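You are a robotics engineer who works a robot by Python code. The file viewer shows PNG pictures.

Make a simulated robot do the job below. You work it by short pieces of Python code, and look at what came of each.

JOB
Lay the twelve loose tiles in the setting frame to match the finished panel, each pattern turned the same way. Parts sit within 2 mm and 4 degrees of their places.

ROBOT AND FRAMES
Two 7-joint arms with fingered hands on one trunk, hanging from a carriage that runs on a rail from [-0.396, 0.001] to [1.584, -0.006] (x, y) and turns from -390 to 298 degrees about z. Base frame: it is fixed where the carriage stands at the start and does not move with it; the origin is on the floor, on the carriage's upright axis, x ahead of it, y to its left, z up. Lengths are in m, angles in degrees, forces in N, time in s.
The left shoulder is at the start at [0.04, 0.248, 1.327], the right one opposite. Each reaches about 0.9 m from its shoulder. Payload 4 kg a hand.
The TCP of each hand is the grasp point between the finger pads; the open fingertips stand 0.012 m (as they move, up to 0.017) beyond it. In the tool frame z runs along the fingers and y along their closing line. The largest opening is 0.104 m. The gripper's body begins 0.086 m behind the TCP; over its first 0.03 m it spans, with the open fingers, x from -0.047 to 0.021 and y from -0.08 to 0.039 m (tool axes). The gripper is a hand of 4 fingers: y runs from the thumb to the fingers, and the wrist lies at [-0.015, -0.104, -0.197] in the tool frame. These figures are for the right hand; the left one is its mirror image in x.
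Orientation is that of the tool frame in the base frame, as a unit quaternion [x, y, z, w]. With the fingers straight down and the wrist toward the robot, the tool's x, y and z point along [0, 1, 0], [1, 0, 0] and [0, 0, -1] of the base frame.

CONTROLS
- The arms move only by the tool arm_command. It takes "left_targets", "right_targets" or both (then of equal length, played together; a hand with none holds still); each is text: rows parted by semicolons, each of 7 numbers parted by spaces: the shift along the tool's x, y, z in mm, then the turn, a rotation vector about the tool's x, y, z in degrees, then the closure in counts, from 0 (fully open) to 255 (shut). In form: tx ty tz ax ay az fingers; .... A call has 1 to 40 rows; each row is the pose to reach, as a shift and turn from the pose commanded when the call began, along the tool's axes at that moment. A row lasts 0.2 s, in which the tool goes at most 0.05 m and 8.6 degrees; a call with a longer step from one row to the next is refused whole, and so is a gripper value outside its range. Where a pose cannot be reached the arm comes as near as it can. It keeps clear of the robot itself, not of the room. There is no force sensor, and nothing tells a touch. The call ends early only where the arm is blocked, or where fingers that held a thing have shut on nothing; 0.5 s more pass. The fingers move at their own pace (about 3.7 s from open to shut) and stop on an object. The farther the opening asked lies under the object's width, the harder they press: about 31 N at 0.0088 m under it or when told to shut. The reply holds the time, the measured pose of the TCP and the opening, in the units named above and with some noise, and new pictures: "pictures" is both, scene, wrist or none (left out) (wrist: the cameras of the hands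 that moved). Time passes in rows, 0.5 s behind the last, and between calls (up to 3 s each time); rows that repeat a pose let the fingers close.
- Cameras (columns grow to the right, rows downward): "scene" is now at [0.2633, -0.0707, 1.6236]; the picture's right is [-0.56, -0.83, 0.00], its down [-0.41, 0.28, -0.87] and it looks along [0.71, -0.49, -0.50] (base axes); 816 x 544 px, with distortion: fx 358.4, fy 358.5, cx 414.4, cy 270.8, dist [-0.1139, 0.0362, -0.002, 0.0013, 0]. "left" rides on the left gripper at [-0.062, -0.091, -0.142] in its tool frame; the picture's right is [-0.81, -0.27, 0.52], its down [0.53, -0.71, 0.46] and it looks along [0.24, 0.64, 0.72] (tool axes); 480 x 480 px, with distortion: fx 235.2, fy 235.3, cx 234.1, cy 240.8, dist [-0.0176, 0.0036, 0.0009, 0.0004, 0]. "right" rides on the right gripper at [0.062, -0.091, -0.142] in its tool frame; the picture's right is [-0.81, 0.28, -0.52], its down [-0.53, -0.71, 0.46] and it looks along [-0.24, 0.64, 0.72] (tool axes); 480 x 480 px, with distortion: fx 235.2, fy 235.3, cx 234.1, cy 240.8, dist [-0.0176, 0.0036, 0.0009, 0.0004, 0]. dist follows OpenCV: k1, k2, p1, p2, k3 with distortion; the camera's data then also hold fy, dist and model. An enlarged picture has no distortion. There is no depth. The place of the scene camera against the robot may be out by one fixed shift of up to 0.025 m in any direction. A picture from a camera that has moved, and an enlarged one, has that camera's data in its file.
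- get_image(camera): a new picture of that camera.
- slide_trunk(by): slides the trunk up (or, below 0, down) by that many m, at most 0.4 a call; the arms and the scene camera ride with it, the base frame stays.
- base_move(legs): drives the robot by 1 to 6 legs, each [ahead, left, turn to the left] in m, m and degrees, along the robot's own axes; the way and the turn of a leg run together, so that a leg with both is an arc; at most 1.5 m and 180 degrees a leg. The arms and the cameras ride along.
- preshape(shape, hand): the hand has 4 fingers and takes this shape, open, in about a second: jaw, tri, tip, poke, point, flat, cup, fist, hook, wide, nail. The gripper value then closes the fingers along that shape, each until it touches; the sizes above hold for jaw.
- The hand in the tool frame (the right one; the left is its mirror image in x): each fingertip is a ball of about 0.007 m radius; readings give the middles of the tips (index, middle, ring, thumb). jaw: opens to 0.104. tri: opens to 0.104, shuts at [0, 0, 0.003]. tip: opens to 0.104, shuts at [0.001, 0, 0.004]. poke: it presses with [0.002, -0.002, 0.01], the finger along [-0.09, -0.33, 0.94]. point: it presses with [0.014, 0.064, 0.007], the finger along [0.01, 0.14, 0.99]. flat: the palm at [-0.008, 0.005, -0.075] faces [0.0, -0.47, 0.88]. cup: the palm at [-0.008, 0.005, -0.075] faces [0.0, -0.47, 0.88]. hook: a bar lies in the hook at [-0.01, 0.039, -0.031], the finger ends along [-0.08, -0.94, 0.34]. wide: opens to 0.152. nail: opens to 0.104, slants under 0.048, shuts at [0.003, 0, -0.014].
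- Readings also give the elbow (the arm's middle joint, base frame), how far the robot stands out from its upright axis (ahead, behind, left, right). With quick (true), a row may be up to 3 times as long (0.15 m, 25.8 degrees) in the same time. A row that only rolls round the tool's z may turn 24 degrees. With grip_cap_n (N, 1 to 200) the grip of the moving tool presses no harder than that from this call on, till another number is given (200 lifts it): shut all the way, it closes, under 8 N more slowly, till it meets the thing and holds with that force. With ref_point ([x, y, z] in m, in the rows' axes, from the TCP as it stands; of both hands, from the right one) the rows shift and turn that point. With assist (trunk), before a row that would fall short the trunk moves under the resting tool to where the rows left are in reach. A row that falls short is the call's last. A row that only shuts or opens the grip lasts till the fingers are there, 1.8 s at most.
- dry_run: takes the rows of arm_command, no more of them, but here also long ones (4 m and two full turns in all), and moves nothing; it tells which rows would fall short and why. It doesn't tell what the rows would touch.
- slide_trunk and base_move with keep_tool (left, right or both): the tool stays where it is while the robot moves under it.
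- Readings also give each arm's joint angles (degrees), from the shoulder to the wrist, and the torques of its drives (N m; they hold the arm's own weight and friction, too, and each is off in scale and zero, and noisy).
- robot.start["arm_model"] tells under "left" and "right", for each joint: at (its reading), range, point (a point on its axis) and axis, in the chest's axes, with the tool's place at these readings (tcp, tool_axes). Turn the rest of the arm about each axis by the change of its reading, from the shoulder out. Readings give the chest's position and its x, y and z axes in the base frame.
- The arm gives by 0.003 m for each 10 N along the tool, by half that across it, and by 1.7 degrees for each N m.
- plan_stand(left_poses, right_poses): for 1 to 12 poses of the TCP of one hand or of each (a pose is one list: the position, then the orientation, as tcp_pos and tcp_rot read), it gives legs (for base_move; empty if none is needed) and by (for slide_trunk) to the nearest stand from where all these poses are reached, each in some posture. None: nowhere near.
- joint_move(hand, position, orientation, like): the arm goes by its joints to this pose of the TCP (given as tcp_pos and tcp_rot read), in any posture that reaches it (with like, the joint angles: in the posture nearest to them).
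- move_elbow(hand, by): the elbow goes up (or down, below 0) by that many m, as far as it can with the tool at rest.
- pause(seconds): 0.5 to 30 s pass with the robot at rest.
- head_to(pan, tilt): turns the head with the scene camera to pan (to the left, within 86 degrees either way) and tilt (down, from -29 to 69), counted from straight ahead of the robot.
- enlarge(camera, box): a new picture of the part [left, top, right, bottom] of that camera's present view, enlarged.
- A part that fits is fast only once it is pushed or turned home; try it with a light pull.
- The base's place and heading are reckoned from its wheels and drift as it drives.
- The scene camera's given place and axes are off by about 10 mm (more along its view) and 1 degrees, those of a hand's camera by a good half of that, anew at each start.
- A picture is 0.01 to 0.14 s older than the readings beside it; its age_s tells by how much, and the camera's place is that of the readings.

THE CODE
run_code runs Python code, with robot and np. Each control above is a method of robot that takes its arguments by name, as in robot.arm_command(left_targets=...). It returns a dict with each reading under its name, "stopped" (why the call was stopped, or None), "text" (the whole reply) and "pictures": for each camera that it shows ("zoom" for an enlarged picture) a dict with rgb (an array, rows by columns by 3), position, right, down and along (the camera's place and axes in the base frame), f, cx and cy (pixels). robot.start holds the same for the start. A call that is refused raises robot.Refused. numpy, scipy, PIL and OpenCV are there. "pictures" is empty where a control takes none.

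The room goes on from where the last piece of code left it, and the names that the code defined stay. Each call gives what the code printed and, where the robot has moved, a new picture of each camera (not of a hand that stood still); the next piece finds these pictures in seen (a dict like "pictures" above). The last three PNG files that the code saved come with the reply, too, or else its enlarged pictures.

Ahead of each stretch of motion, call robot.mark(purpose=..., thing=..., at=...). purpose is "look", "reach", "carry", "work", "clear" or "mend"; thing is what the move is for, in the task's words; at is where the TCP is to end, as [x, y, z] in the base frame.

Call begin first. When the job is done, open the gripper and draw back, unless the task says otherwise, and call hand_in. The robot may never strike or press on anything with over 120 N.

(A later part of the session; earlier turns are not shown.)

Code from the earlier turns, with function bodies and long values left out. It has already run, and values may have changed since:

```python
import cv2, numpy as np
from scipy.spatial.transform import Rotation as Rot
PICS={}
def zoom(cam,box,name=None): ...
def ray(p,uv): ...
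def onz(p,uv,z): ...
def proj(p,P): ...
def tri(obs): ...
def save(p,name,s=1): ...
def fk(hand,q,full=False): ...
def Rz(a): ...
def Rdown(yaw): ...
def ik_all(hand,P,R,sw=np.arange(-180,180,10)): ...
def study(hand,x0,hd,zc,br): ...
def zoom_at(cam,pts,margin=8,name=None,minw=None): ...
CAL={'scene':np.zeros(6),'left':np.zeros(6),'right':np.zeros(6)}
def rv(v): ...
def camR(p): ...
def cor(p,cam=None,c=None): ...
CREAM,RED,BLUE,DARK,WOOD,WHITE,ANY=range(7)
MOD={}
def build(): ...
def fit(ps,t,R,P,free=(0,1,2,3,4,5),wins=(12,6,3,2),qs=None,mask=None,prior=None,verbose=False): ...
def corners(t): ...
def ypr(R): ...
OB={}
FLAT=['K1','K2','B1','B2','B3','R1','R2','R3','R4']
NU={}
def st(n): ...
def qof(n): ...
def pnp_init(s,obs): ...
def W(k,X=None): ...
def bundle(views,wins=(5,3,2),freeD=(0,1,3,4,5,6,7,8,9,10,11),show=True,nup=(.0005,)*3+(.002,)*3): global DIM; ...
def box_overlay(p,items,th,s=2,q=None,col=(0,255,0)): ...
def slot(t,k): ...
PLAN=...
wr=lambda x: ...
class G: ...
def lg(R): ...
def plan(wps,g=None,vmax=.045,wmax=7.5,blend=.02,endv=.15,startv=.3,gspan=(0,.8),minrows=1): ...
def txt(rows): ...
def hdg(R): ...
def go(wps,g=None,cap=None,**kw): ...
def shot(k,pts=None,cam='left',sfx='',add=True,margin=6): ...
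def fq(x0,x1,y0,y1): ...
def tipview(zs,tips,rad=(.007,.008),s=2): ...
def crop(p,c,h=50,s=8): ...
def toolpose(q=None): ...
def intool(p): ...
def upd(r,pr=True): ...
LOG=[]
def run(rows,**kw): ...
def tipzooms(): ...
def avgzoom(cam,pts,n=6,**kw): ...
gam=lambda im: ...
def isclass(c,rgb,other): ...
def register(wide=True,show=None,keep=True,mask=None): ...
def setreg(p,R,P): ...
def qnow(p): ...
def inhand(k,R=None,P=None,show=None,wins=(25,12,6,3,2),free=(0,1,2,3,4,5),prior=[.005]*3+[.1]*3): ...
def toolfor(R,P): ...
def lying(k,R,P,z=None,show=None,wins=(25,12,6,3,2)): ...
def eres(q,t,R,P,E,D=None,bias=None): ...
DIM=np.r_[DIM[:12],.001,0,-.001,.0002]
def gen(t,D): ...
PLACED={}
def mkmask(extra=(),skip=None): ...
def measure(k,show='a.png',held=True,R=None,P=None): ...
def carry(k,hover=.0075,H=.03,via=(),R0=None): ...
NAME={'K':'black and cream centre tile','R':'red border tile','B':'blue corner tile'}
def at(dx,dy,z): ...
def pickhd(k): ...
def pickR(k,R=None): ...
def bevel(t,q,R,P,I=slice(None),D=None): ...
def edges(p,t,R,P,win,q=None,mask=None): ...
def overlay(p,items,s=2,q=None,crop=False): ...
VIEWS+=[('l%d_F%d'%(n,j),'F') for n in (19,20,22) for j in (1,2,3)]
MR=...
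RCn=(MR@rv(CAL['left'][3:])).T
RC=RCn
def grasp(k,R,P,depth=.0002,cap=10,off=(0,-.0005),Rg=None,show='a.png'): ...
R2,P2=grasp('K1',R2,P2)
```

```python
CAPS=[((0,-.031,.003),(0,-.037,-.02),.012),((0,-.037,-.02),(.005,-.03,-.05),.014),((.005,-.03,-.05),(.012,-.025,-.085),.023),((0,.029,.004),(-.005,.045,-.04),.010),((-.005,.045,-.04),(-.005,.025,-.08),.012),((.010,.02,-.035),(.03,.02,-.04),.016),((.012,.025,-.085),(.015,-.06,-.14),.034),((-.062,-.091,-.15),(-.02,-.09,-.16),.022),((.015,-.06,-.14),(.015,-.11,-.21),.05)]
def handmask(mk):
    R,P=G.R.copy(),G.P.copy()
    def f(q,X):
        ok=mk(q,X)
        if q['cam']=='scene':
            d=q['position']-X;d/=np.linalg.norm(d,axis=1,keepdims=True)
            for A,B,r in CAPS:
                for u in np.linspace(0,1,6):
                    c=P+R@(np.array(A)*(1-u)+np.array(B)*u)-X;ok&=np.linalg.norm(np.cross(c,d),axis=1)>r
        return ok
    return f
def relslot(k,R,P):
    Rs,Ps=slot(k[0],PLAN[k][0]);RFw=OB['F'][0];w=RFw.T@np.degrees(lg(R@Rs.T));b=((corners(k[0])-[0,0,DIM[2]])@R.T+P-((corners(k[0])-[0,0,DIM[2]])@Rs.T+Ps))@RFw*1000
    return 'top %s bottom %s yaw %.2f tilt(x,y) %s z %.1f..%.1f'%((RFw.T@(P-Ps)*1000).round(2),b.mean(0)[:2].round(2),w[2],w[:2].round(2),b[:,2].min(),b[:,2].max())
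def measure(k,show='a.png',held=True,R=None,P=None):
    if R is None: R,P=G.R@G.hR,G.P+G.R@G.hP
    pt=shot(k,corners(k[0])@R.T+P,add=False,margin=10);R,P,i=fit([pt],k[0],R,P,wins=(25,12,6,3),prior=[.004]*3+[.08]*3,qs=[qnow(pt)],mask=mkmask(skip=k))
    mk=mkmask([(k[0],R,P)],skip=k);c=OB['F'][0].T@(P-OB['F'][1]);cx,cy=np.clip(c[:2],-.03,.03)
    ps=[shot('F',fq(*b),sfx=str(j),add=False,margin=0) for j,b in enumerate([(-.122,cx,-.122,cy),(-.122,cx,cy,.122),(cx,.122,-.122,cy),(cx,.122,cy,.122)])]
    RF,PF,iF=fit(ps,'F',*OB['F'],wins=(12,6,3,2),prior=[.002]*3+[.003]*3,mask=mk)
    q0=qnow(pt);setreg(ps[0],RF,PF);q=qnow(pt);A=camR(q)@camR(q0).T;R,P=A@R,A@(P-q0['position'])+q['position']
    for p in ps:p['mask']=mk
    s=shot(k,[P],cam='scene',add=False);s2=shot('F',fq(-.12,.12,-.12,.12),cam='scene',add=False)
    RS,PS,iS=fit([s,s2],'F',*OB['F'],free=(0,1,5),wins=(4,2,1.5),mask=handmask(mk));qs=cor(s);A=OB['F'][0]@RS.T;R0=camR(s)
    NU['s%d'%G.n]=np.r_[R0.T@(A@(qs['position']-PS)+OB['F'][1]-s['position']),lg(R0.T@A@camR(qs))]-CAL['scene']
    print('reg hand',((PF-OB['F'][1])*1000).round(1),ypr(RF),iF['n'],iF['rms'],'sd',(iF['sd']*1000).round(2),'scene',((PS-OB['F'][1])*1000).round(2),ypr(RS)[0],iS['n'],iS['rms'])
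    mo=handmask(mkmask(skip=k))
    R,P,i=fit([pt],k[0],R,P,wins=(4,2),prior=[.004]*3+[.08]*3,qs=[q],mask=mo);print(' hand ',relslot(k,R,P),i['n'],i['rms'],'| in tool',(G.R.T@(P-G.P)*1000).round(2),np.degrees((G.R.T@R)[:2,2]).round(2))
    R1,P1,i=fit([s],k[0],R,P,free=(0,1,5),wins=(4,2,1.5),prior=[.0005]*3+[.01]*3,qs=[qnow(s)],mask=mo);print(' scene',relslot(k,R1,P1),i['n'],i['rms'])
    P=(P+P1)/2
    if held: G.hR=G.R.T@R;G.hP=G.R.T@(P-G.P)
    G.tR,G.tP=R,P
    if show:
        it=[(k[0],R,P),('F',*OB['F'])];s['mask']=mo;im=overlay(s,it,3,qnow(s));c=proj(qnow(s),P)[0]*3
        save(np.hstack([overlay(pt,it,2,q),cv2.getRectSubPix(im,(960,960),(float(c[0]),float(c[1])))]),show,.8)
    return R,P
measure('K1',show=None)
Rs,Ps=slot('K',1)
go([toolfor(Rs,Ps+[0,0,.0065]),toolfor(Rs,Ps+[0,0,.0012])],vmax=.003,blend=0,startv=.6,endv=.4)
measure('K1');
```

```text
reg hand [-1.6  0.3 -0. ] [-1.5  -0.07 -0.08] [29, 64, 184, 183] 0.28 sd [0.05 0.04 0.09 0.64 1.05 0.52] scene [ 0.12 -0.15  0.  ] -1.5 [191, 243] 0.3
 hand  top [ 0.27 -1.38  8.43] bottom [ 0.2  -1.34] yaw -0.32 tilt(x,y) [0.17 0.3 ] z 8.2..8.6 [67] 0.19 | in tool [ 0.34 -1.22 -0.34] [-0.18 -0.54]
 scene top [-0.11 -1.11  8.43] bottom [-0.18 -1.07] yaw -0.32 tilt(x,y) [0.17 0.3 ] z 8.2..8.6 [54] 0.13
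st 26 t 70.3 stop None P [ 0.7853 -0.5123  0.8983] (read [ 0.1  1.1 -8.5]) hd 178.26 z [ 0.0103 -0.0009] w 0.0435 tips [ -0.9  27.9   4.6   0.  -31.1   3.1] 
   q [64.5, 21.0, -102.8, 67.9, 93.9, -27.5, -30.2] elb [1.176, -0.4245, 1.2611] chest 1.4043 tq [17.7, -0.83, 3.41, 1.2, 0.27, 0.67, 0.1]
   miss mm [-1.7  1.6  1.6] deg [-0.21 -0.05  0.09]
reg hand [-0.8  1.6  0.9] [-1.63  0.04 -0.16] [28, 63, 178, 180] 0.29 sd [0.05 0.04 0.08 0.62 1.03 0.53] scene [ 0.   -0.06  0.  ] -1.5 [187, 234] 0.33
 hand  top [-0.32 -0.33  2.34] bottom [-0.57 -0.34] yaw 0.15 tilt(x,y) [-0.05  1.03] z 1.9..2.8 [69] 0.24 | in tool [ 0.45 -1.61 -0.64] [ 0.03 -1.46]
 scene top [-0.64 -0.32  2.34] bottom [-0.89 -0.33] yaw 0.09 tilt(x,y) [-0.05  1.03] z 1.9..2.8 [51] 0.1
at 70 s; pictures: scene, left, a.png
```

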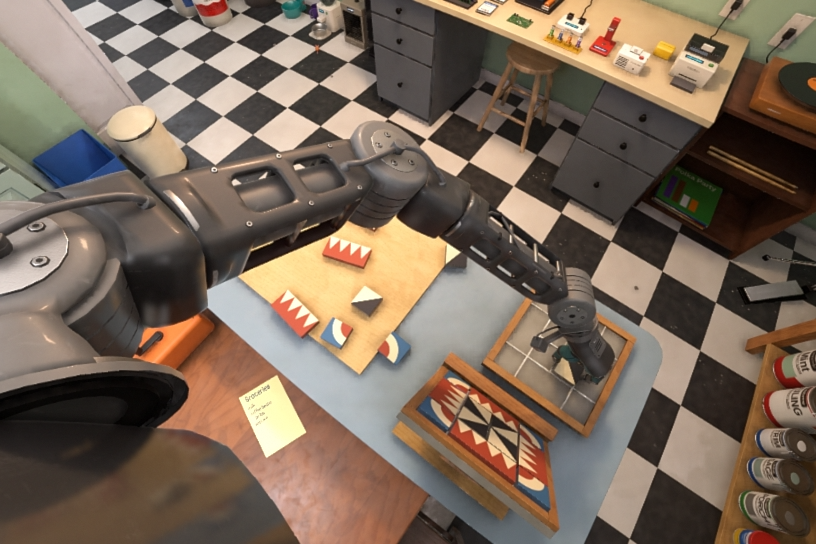

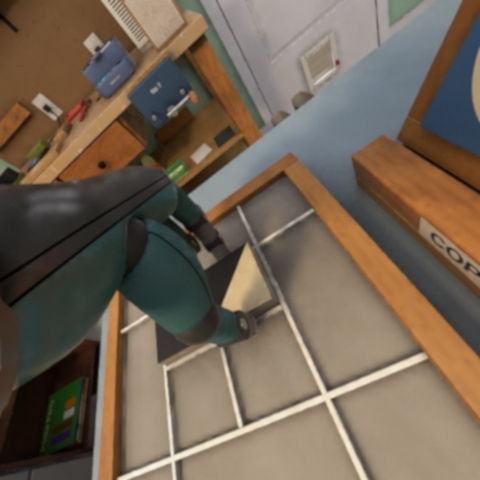

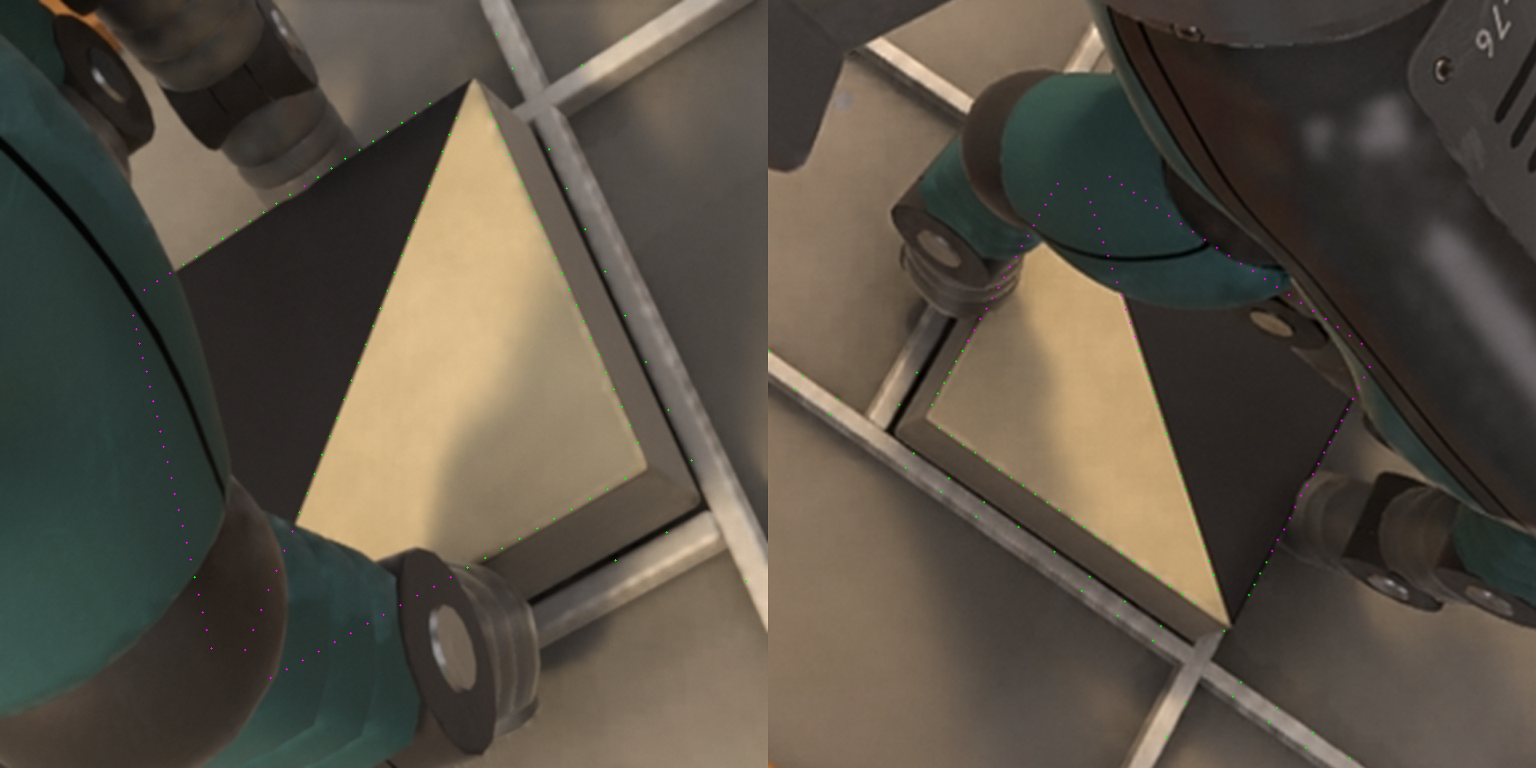

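```python
go([(G.P+[.0009,.0003,-.0003],G.R)],minrows=1,startv=1,endv=1)
measure('K1');
```

```text
st 27 t 70.7 stop None P [ 0.7865 -0.5123  0.897 ] (read [-0.3  1.6 -8.7]) hd 178.26 z [ 0.011  -0.0015] w 0.0432 tips [ -0.9  27.9   4.6   0.  -31.1   3.1] 
   q [64.4, 21.1, -102.8, 68.0, 93.9, -27.4, -30.3] elb [1.1782, -0.4276, 1.2644] chest 1.4042 tq [18.59, -0.32, 3.92, 0.62, 0.51, 0.5, 0.06]
   miss mm [-0.5  1.3 -0.2] deg [ 0.01 -0.2  -0.12]
reg hand [-0.5  0.8  1. ] [-1.6   0.01 -0.18] [29, 56, 167, 171] 0.24 sd [0.05 0.04 0.08 0.64 1.03 0.52] scene [-0.11 -0.02  0.  ] -1.51 [189, 233] 0.4
 hand  top [0.28 0.4  0.53] bottom [0.23 0.36] yaw 0.09 tilt(x,y) [-0.17  0.23] z 0.4..0.7 [67] 0.19 | in tool [ 0.5  -1.35 -0.26] [-0.09 -0.68]
 scene top [-0.01  0.34  0.53] bottom [-0.07  0.3 ] yaw 0.10 tilt(x,y) [-0.17  0.23] z 0.4..0.7 [51] 0.15
at 71 s; pictures: scene, a.png
```

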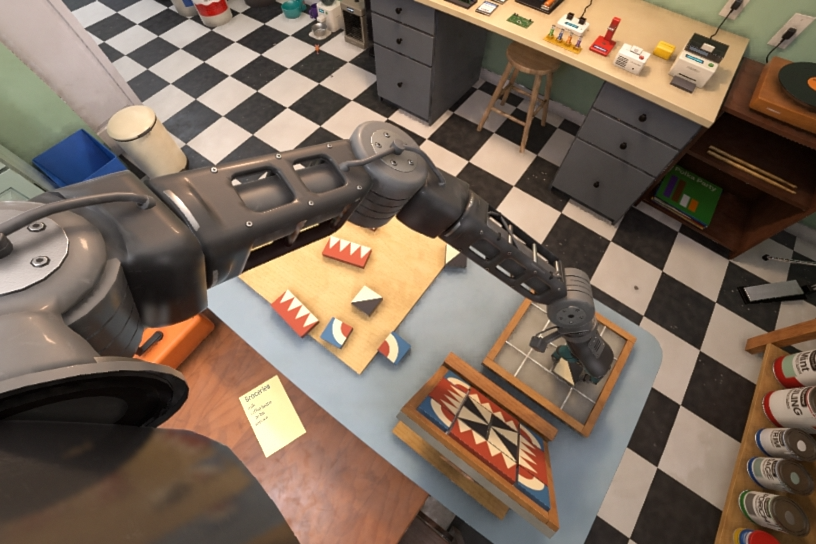

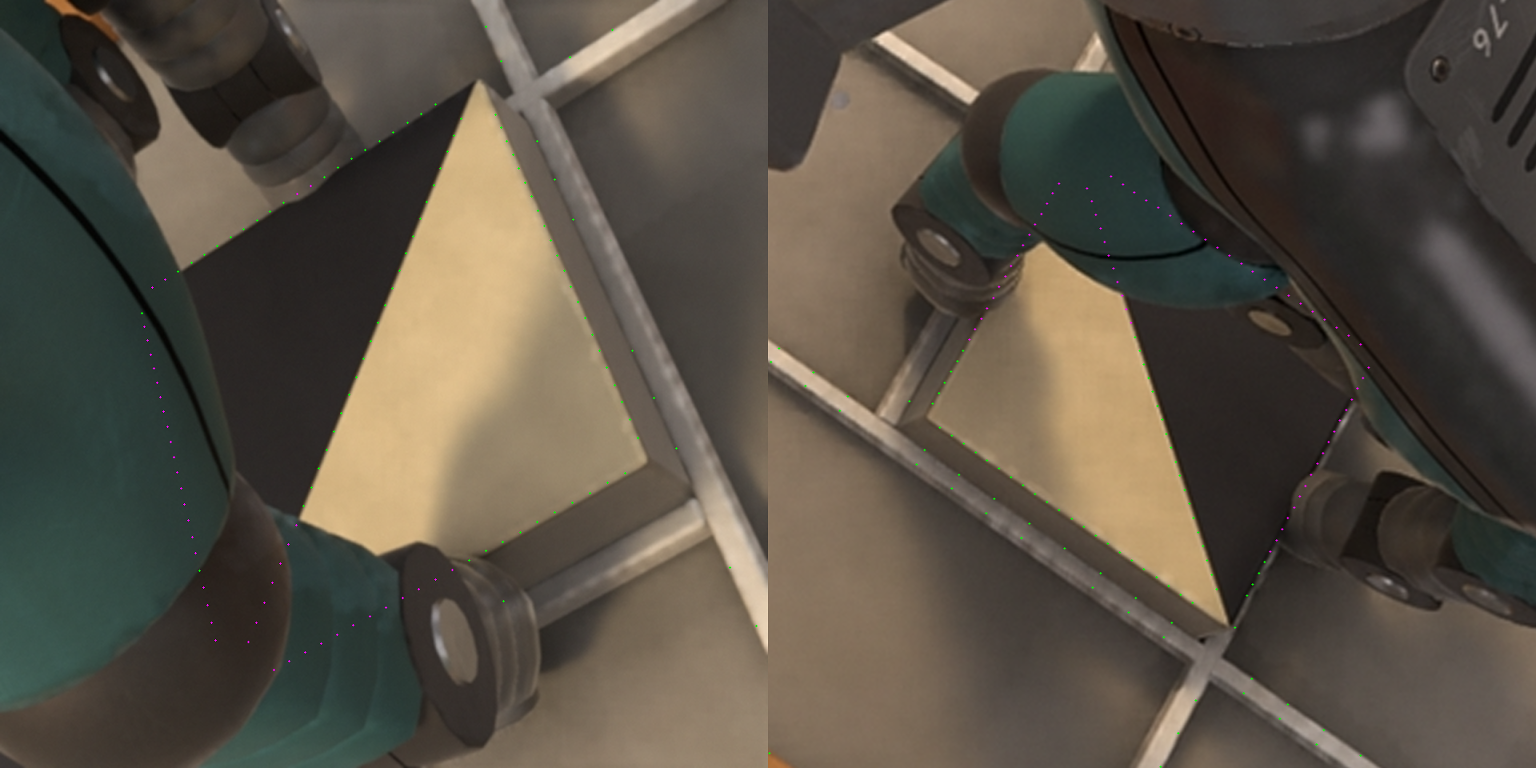

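```python
def release_go(k,nxt,via=(),gopen=108,up=.035,pre=.025,lift0=0,R1=None):
    PLACED[k]=slot(k[0],PLAN[k][0])
    robot.mark(purpose='clear',thing=NAME[k[0]],at=G.P.tolist())
    P0,R0=G.P.copy(),G.R.copy();run([(P0+[0,0,lift0],R0,gopen)]);G.P,G.R=P0+[0,0,lift0],R0
    R,P=measure(k,held=False,R=PLACED[k][0],P=PLACED[k][1],show='b.png')
    tilt=np.degrees(np.arccos(min(1,R[2,2])));dz=P[2]-PLACED[k][1][2]
    if tilt>1.6 or dz>.0012: print('NOT SEATED',tilt,dz);return False
    PLACED[k]=(R,P)
    return approach(nxt,via,up,pre) if nxt else True
def approach(k,via=(),up=.035,pre=.025,g=92):
    robot.mark(purpose='reach',thing=NAME[k[0]],at=OB[k][1].tolist());Rg=pickR(k);Pp=OB[k][1]-Rg@[0,0,pre]
    rows=plan([(G.P+[0,0,up],G.R),*via,(Pp+[0,0,.02],Rg),(Pp,Rg)],g=g,gspan=(.2,.5),blend=.01,startv=.2)
    d=robot.dry_run(left_targets=txt(rows))['text']
    if 'every row' not in d: print(d);return False
    ok=run(rows)
    G.tR,G.tP=lying(k,*OB[k],show='a.png') if k in FLAT else inhand(k,*OB[k],show='a.png')
    return ok
release_go('K1','K3')
```

```text
st 28 t 71.9 stop None P [ 0.7865 -0.5122  0.897 ] (read [-0.3  1.5 -8.7]) hd 178.26 z [ 0.0115 -0.0015] w 0.0625 tips [  0.2  36.9   3.9   0.7 -39.    2.7] 
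   q [64.4, 21.1, -102.8, 68.0, 93.9, -27.5, -30.3] elb [1.1782, -0.4276, 1.2644] chest 1.4042 tq [18.94, 0.7, 3.81, 0.46, 0.36, 0.57, 0.09]
   miss mm [-0.5  0.9  1. ] deg [ 0.01 -0.21 -0.09]
reg hand [-0.5  0.8  1. ] [-1.6   0.01 -0.17] [28, 56, 167, 174] 0.27 sd [0.05 0.04 0.08 0.64 1.03 0.52] scene [-0.02  0.02  0.  ] -1.5 [190, 231] 0.39
 hand  top [ 0.17  0.34 -0.08] bottom [0.18 0.33] yaw 0.13 tilt(x,y) [-0.07 -0.04] z -0.1..-0.0 [69] 0.09 | in tool [ 0.58 -1.3   0.37] [ 0.01 -0.45]
 scene top [-0.15  0.36 -0.08] bottom [-0.14  0.35] yaw 0.09 tilt(x,y) [-0.07 -0.04] z -0.1..-0.0 [51] 0.11
st 29 t 76.4 stop None P [ 1.1082 -0.5996  0.9111] (read [ 1.5  2.6 -5.5]) hd -58.24 z [0.2207 0.0002] w 0.0676 tips [ -0.1  39.8   4.   -0.7 -40.9   3.3] 
   q [48.5, 44.8, -85.2, 91.3, 20.2, -91.9, 110.6] elb [1.3191, -0.3927, 1.242] chest 1.4047 tq [15.0, 4.88, 3.6, 1.78, -0.5, -0.45, 0.05]
   miss mm [-1.2 -1.3 -2.1] deg [ 0.23 -0.04  0.12]
tile K3 [ 1.1136 -0.5986  0.8875] [ 32.42   0.14 -12.95] [94] 0.21 sd [0.3  0.11 0.33 2.79 5.59 2.03] | in tool [ 0.62 -0.77 24.19] normal deg [-0.24  0.  ] yaw -0.02
at 76 s; pictures: scene, left, b.png, a.png
```

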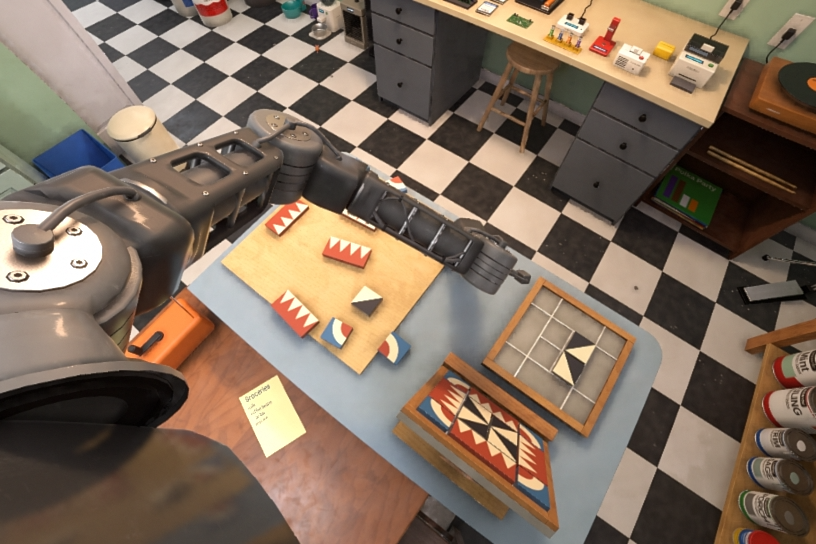

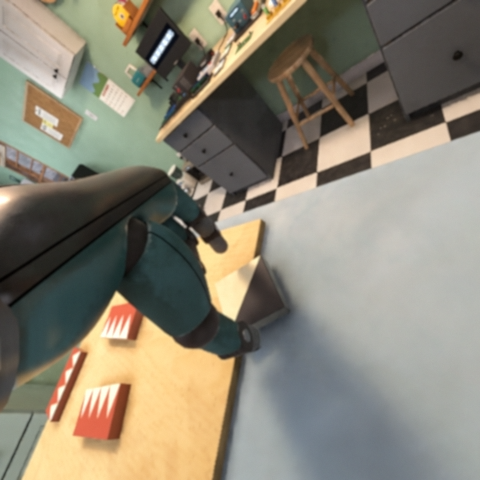

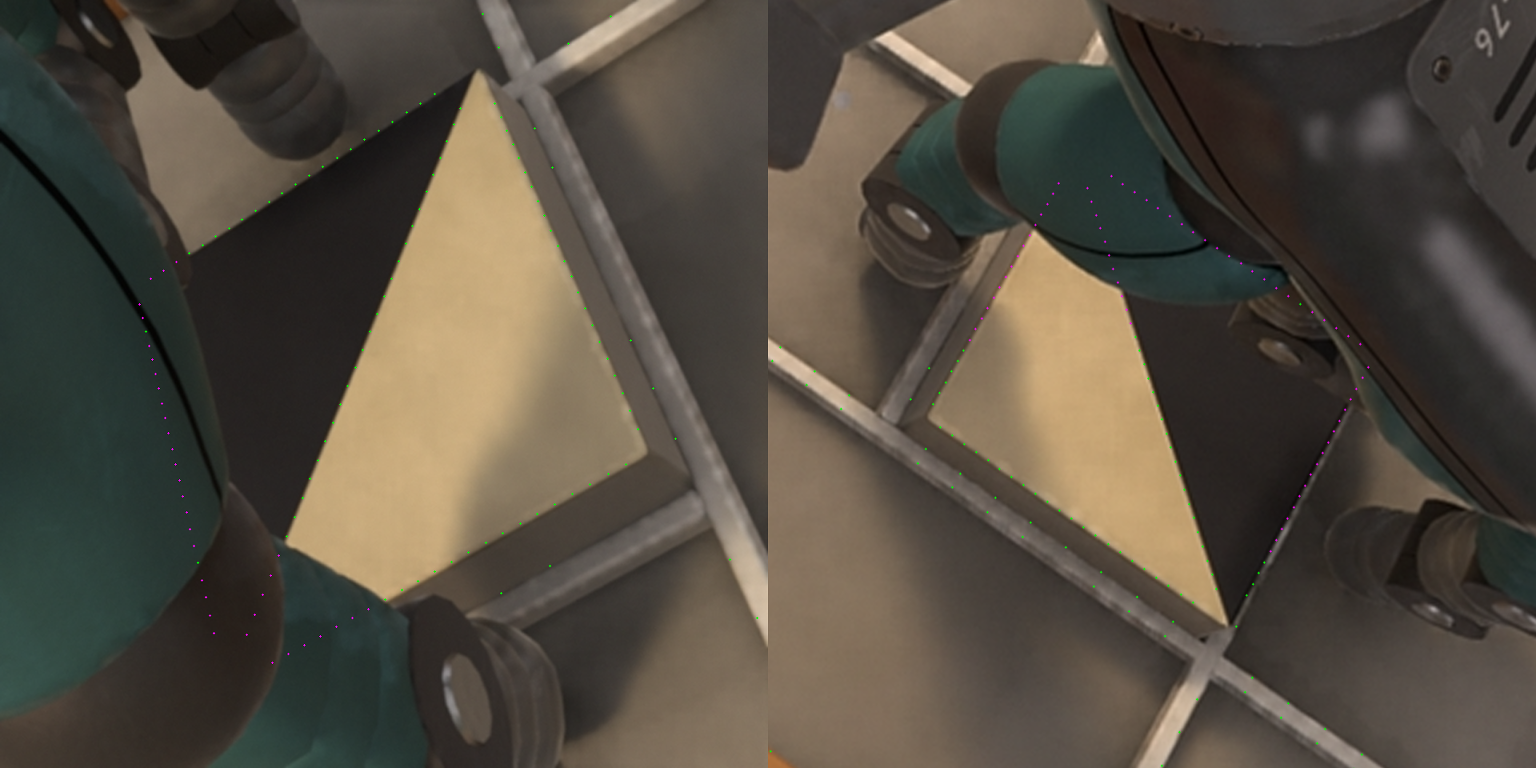

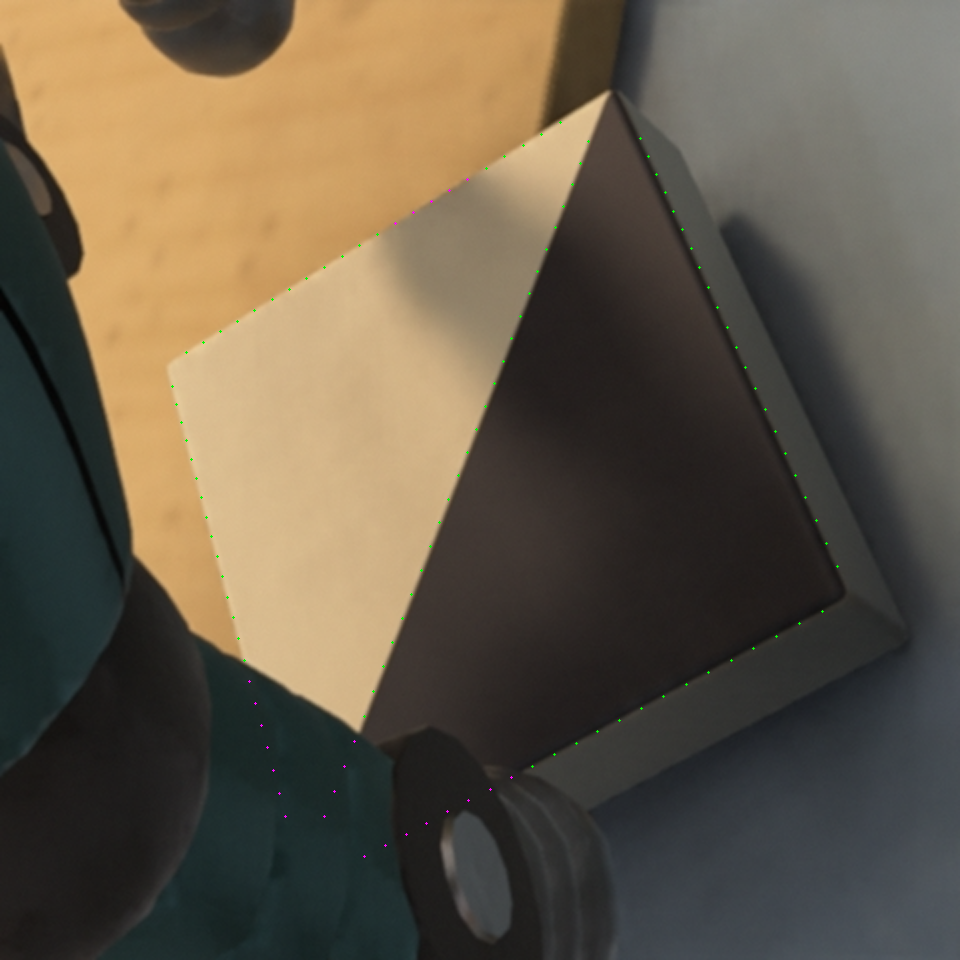

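```python
R2,P2=grasp('K3',G.tR,G.tP,depth=-.0003,off=(0,-.001),show='b.png')
def gripok(): 
    ok=G.ok and .040<G.r['left_grip_width']<.049 and G.hP[2]<.0022 and abs(G.hP[0])<.003
    if not ok: print('GRIP DOUBT')
    return ok
if gripok():
    carry('K3',hover=.0075);measure('K3')
```

```text
st 30 t 79.2 stop None P [ 1.1129 -0.5989  0.8899] (read [ 2.   0.8 -8.2]) hd -58.30 z [0.221  0.0002] w 0.0435 tips [  0.2  26.9   4.   -0.4 -33.2   2.6] 
   q [46.8, 43.8, -85.5, 88.1, 18.9, -89.1, 111.2] elb [1.3165, -0.3867, 1.2328] chest 1.4047 tq [15.28, 5.06, 3.59, 1.75, -0.47, -0.46, 0.04]
   miss mm [-1.2  0.6  2. ] deg [-0.11  0.18 -0.1 ]
tile K3 [ 1.1113 -0.5969  0.8888] [ 31.99  -0.3  -12.44] [61] 0.18 sd [ 0.6   0.3   0.57  5.08 11.32  4.09] | in tool [-0.4  -2.61  0.75] normal deg [ 0.45 -0.09] yaw 0.35
st 31 t 82.2 stop None P [ 0.844  -0.5171  0.9033] (read [ 0.7  2.1 -6.7]) hd -91.38 z [0.0069 0.004 ] w 0.0434 tips [  0.2  26.9   4.   -0.4 -33.2   2.6] 
   q [50.9, 21.5, -89.7, 85.1, 16.1, -77.5, 99.5] elb [1.1966, -0.3924, 1.2068] chest 1.4049 tq [16.25, -0.71, 3.67, 2.89, -0.65, -0.03, 0.1]
   miss mm [ 1.6  1.1 -0.7] deg [ 0.15  0.06 -0.22]
reg hand [ 0.5  0.6 -0.2] [-1.5   0.11  0.02] [149, 247, 21, 61] 0.54 sd [0.04 0.04 0.05 0.69 0.82 0.45] scene [0.09 0.02 0.  ] -1.5 [118, 233] 0.32
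 hand  top [1.31 0.26 6.62] bottom [1.35 0.19] yaw -0.06 tilt(x,y) [-0.29 -0.16] z 6.4..6.8 [59] 0.24 | in tool [-0.21 -2.35  1.1 ] [ 0.26 -0.42]
 scene top [1.31 0.26 6.62] bottom [1.35 0.19] yaw -0.06 tilt(x,y) [-0.29 -0.16] z 6.4..6.8 [0] None
at 82 s; pictures: scene, left, b.png, a.png
```

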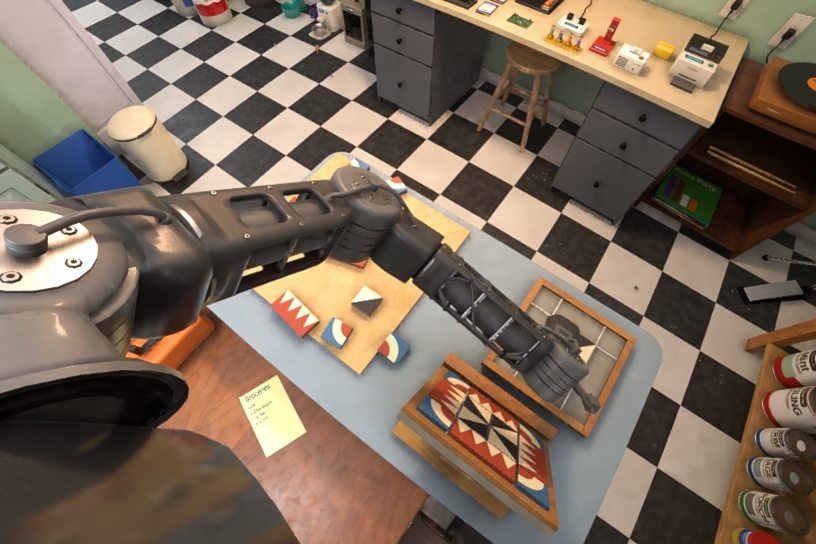

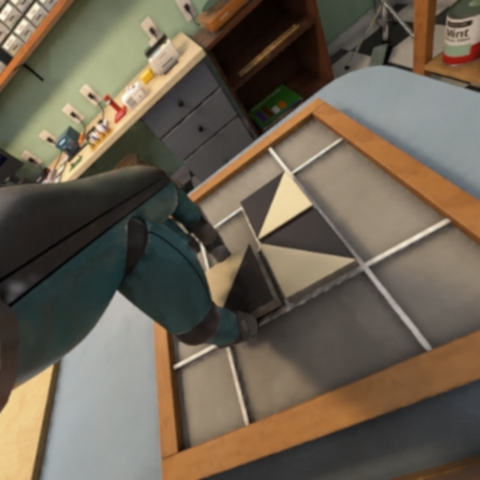

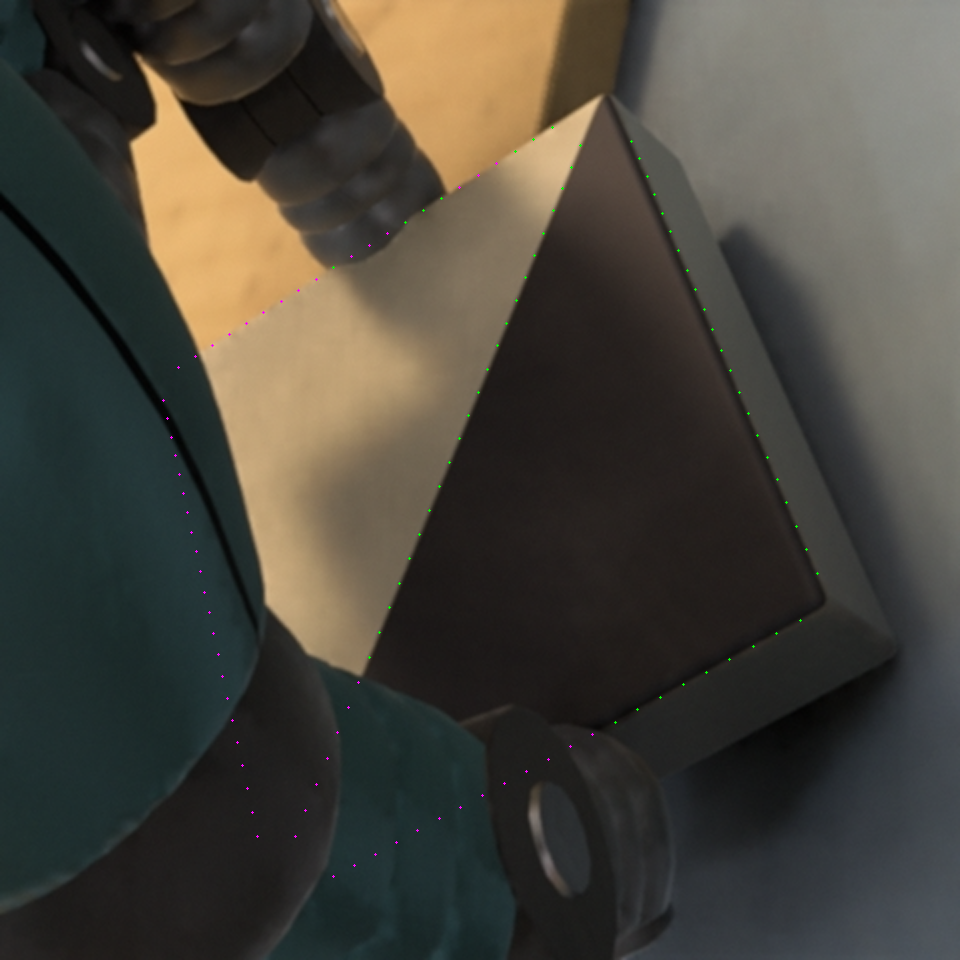

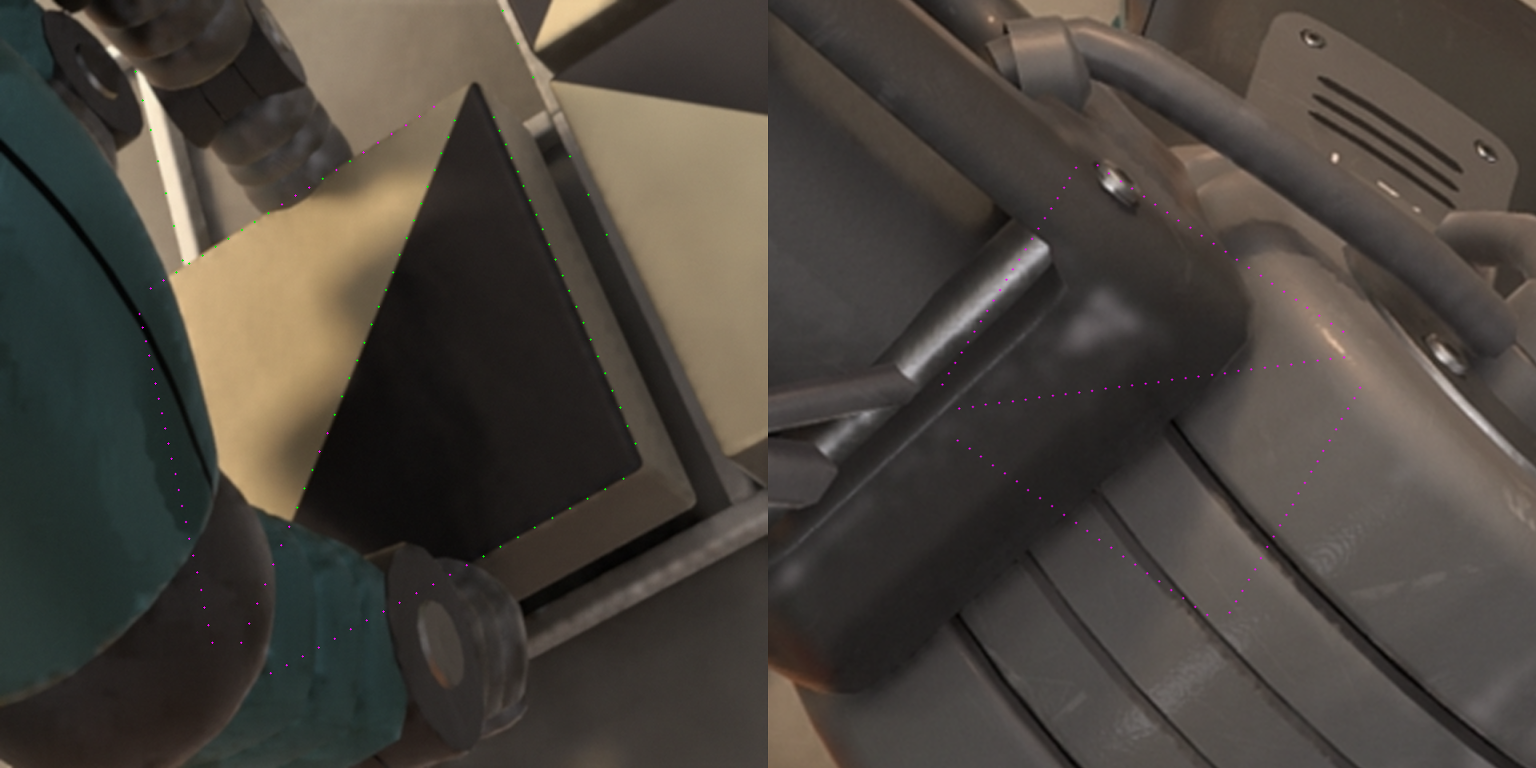

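```python
_ic2=isclass
def isclass(c,rgb,other):
    if c==CREAM:
        r,g,b=[rgb[...,i]+1. for i in range(3)];ro,go_,bo=[other[...,i]+1. for i in range(3)]
        return (g/r>.76)&(g/r<1.08)&(b/r>.5)&(b/r<.92)&(r>75)&((g+b>1.1*(go_+bo))|(np.abs(bo/ro-b/r)>.055))
    return _ic2(c,rgb,other)
def handmask(mk):
    R,P=G.R.copy(),G.P.copy();tp=G.tips@R.T+P
    def f(q,X):
        ok=mk(q,X);d=q['position']-X;d/=np.linalg.norm(d,axis=1,keepdims=True)
        for c in tp: ok&=np.linalg.norm(np.cross(c-X,d),axis=1)>.009
        if q['cam']=='scene':
            for A,B,r in CAPS:
                for u in np.linspace(0,1,6):
                    c=P+R@(np.array(A)*(1-u)+np.array(B)*u)-X;ok&=np.linalg.norm(np.cross(c,d),axis=1)>r
        return ok
    return f
def shot(k,pts=None,cam='left',sfx='',add=True,margin=6):
    n='%s%d_%s%s'%(cam[0],G.n,k,sfx);p=avgzoom(cam,W(k) if pts is None else pts,n=3 if (k!='F' and cam=='left') else 1,margin=margin);PICS[n]=p;p['tcp']=(G.R.copy(),G.P.copy())
    if add and (n,k) not in VIEWS: VIEWS.append((n,k))
    return p
measure('K3')
for kk in ('K1','K4'):
    R,P=PLACED[kk];p=shot(kk,corners('K')@R.T+P,add=False);R_,P_,i=fit([p],'K',R,P,wins=(8,4,2),qs=[qnow(p)],mask=handmask(mkmask([('K',G.tR,G.tP)],skip=kk)));print(kk,relslot(kk,R,P),'\n  now',relslot(kk,R_,P_),i['n'],i['rms'])
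ps=[PICS['l%d_F%d'%(G.n,j)] for j in range(4)]
save(np.vstack([np.hstack([overlay(p,[('F',*OB['F'])],2,qnow(p)) for p in ps[j:j+2]]) for j in (0,2)]),'b.png',.8)
```

```text
reg hand [ 0.5  0.6 -0.2] [-1.51  0.11  0.02] [150, 251, 20, 62] 0.55 sd [0.04 0.04 0.05 0.69 0.82 0.45] scene [0.09 0.02 0.  ] -1.5 [117, 232] 0.3
 hand  top [1.34 0.19 6.53] bottom [1.38 0.08] yaw -0.09 tilt(x,y) [-0.42 -0.16] z 6.3..6.8 [55] 0.12 | in tool [-0.18 -2.27  1.22] [ 0.25 -0.54]
 scene top [1.34 0.19 6.53] bottom [1.38 0.08] yaw -0.09 tilt(x,y) [-0.42 -0.16] z 6.3..6.8 [0] None
K1 top [ 0.01  0.35 -0.08] bottom [0.02 0.34] yaw 0.13 tilt(x,y) [-0.07 -0.04] z -0.1..-0.0 
  now top [-0.18  0.12 -0.82] bottom [-0.15  0.02] yaw 0.08 tilt(x,y) [-0.4  -0.14] z -1.1..-0.6 [96] 0.36
K4 top [0.49 0.41 0.  ] bottom [0.49 0.41] yaw 0.00 tilt(x,y) [0. 0.] z 0.0..0.0 
  now top [ 0.37  0.17 -0.5 ] bottom [0.39 0.13] yaw -0.07 tilt(x,y) [-0.16 -0.07] z -0.6..-0.4 [118] 0.28
at 82 s; pictures: a.png, b.png
```

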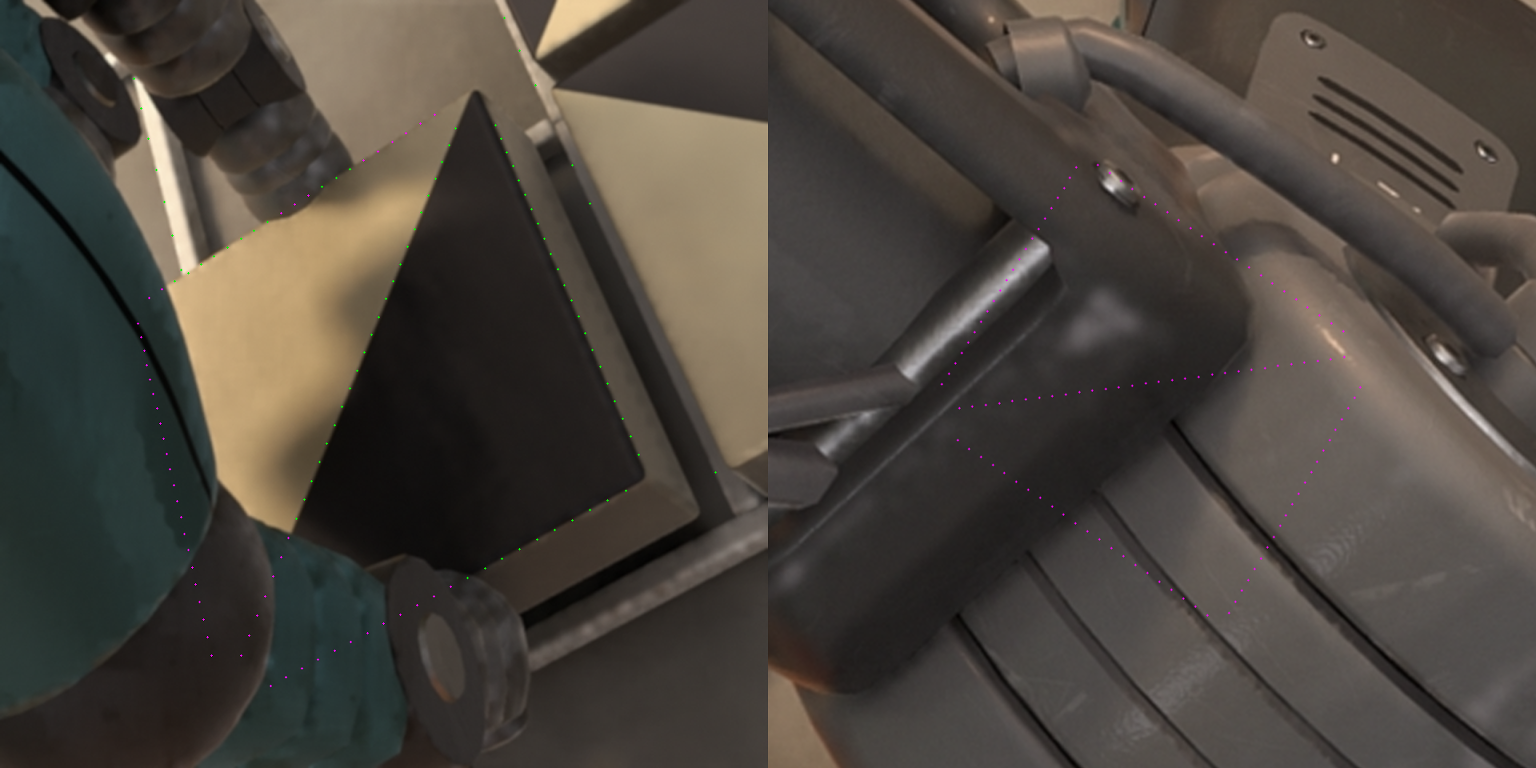

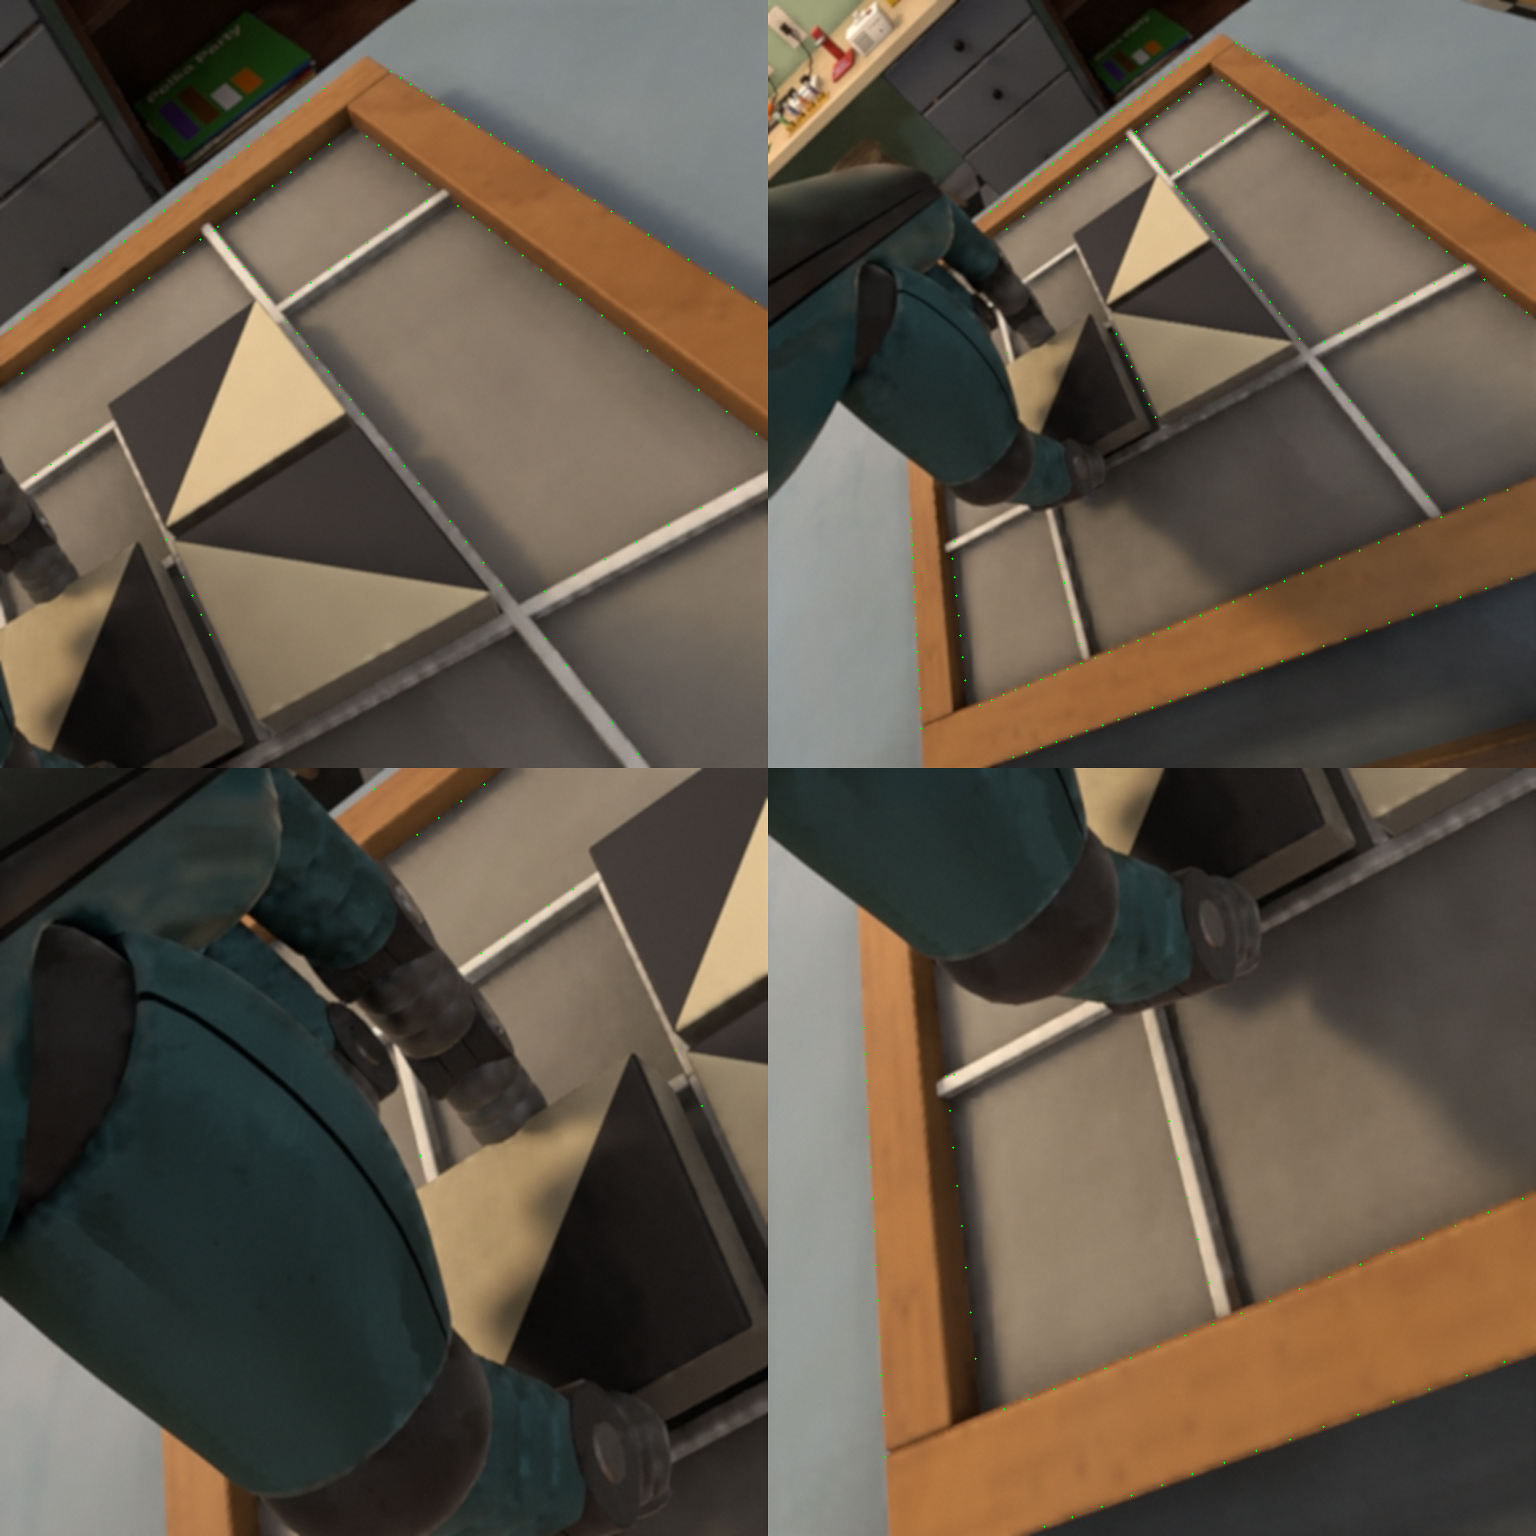

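```python
def lower(k,z=.0005,dxy=(0,0,0),tilt=0,mid=None):
    Rs,Ps=slot(k[0],PLAN[k][0]);Ps=Ps+np.array(dxy)/1000;h=G.tP[2]-Ps[2]
    robot.mark(purpose='carry',thing=NAME[k[0]],at=toolfor(Rs,Ps)[0].tolist())
    w=[toolfor(Rs,Ps+[0,0,max(.0052,h-.002) if mid is None else mid])] if h>.0048 else []
    return go(w+[toolfor(Rs,Ps+[0,0,z])],vmax=.003,blend=0,startv=.6,endv=.4)
lower('K3',dxy=(-.15,-.2,-.6));measure('K3');
```

```text
st 32 t 83.1 stop None P [ 0.8433 -0.5176  0.8964] (read [-0.7  1.5 -7. ]) hd -91.44 z [0.0043 0.0035] w 0.0434 tips [  0.2  26.9   4.   -0.4 -33.2   2.6] 
   q [50.4, 21.0, -89.7, 83.8, 15.7, -76.5, 99.5] elb [1.1923, -0.3927, 1.2053] chest 1.4049 tq [16.3, 0.5, 3.69, 2.71, -0.56, -0.28, 0.02]
   miss mm [ 1.3  0.4 -0.5] deg [-0.33  0.02 -0.15]
reg hand [ 0.6  0.8 -0.1] [-1.53  0.05  0.08] [145, 249, 23, 62] 0.57 sd [0.04 0.04 0.05 0.67 0.77 0.45] scene [0.05 0.11 0.  ] -1.5 [117, 230] 0.29
 hand  top [ 0.32 -0.47 -0.2 ] bottom [ 0.32 -0.54] yaw -0.05 tilt(x,y) [-0.28 -0.02] z -0.3..-0.1 [56] 0.12 | in tool [-0.38 -2.4   0.99] [ 0.31 -0.44]
 scene top [ 0.32 -0.47 -0.2 ] bottom [ 0.32 -0.54] yaw -0.05 tilt(x,y) [-0.28 -0.02] z -0.3..-0.1 [0] None
at 83 s; pictures: scene, left, a.png
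```

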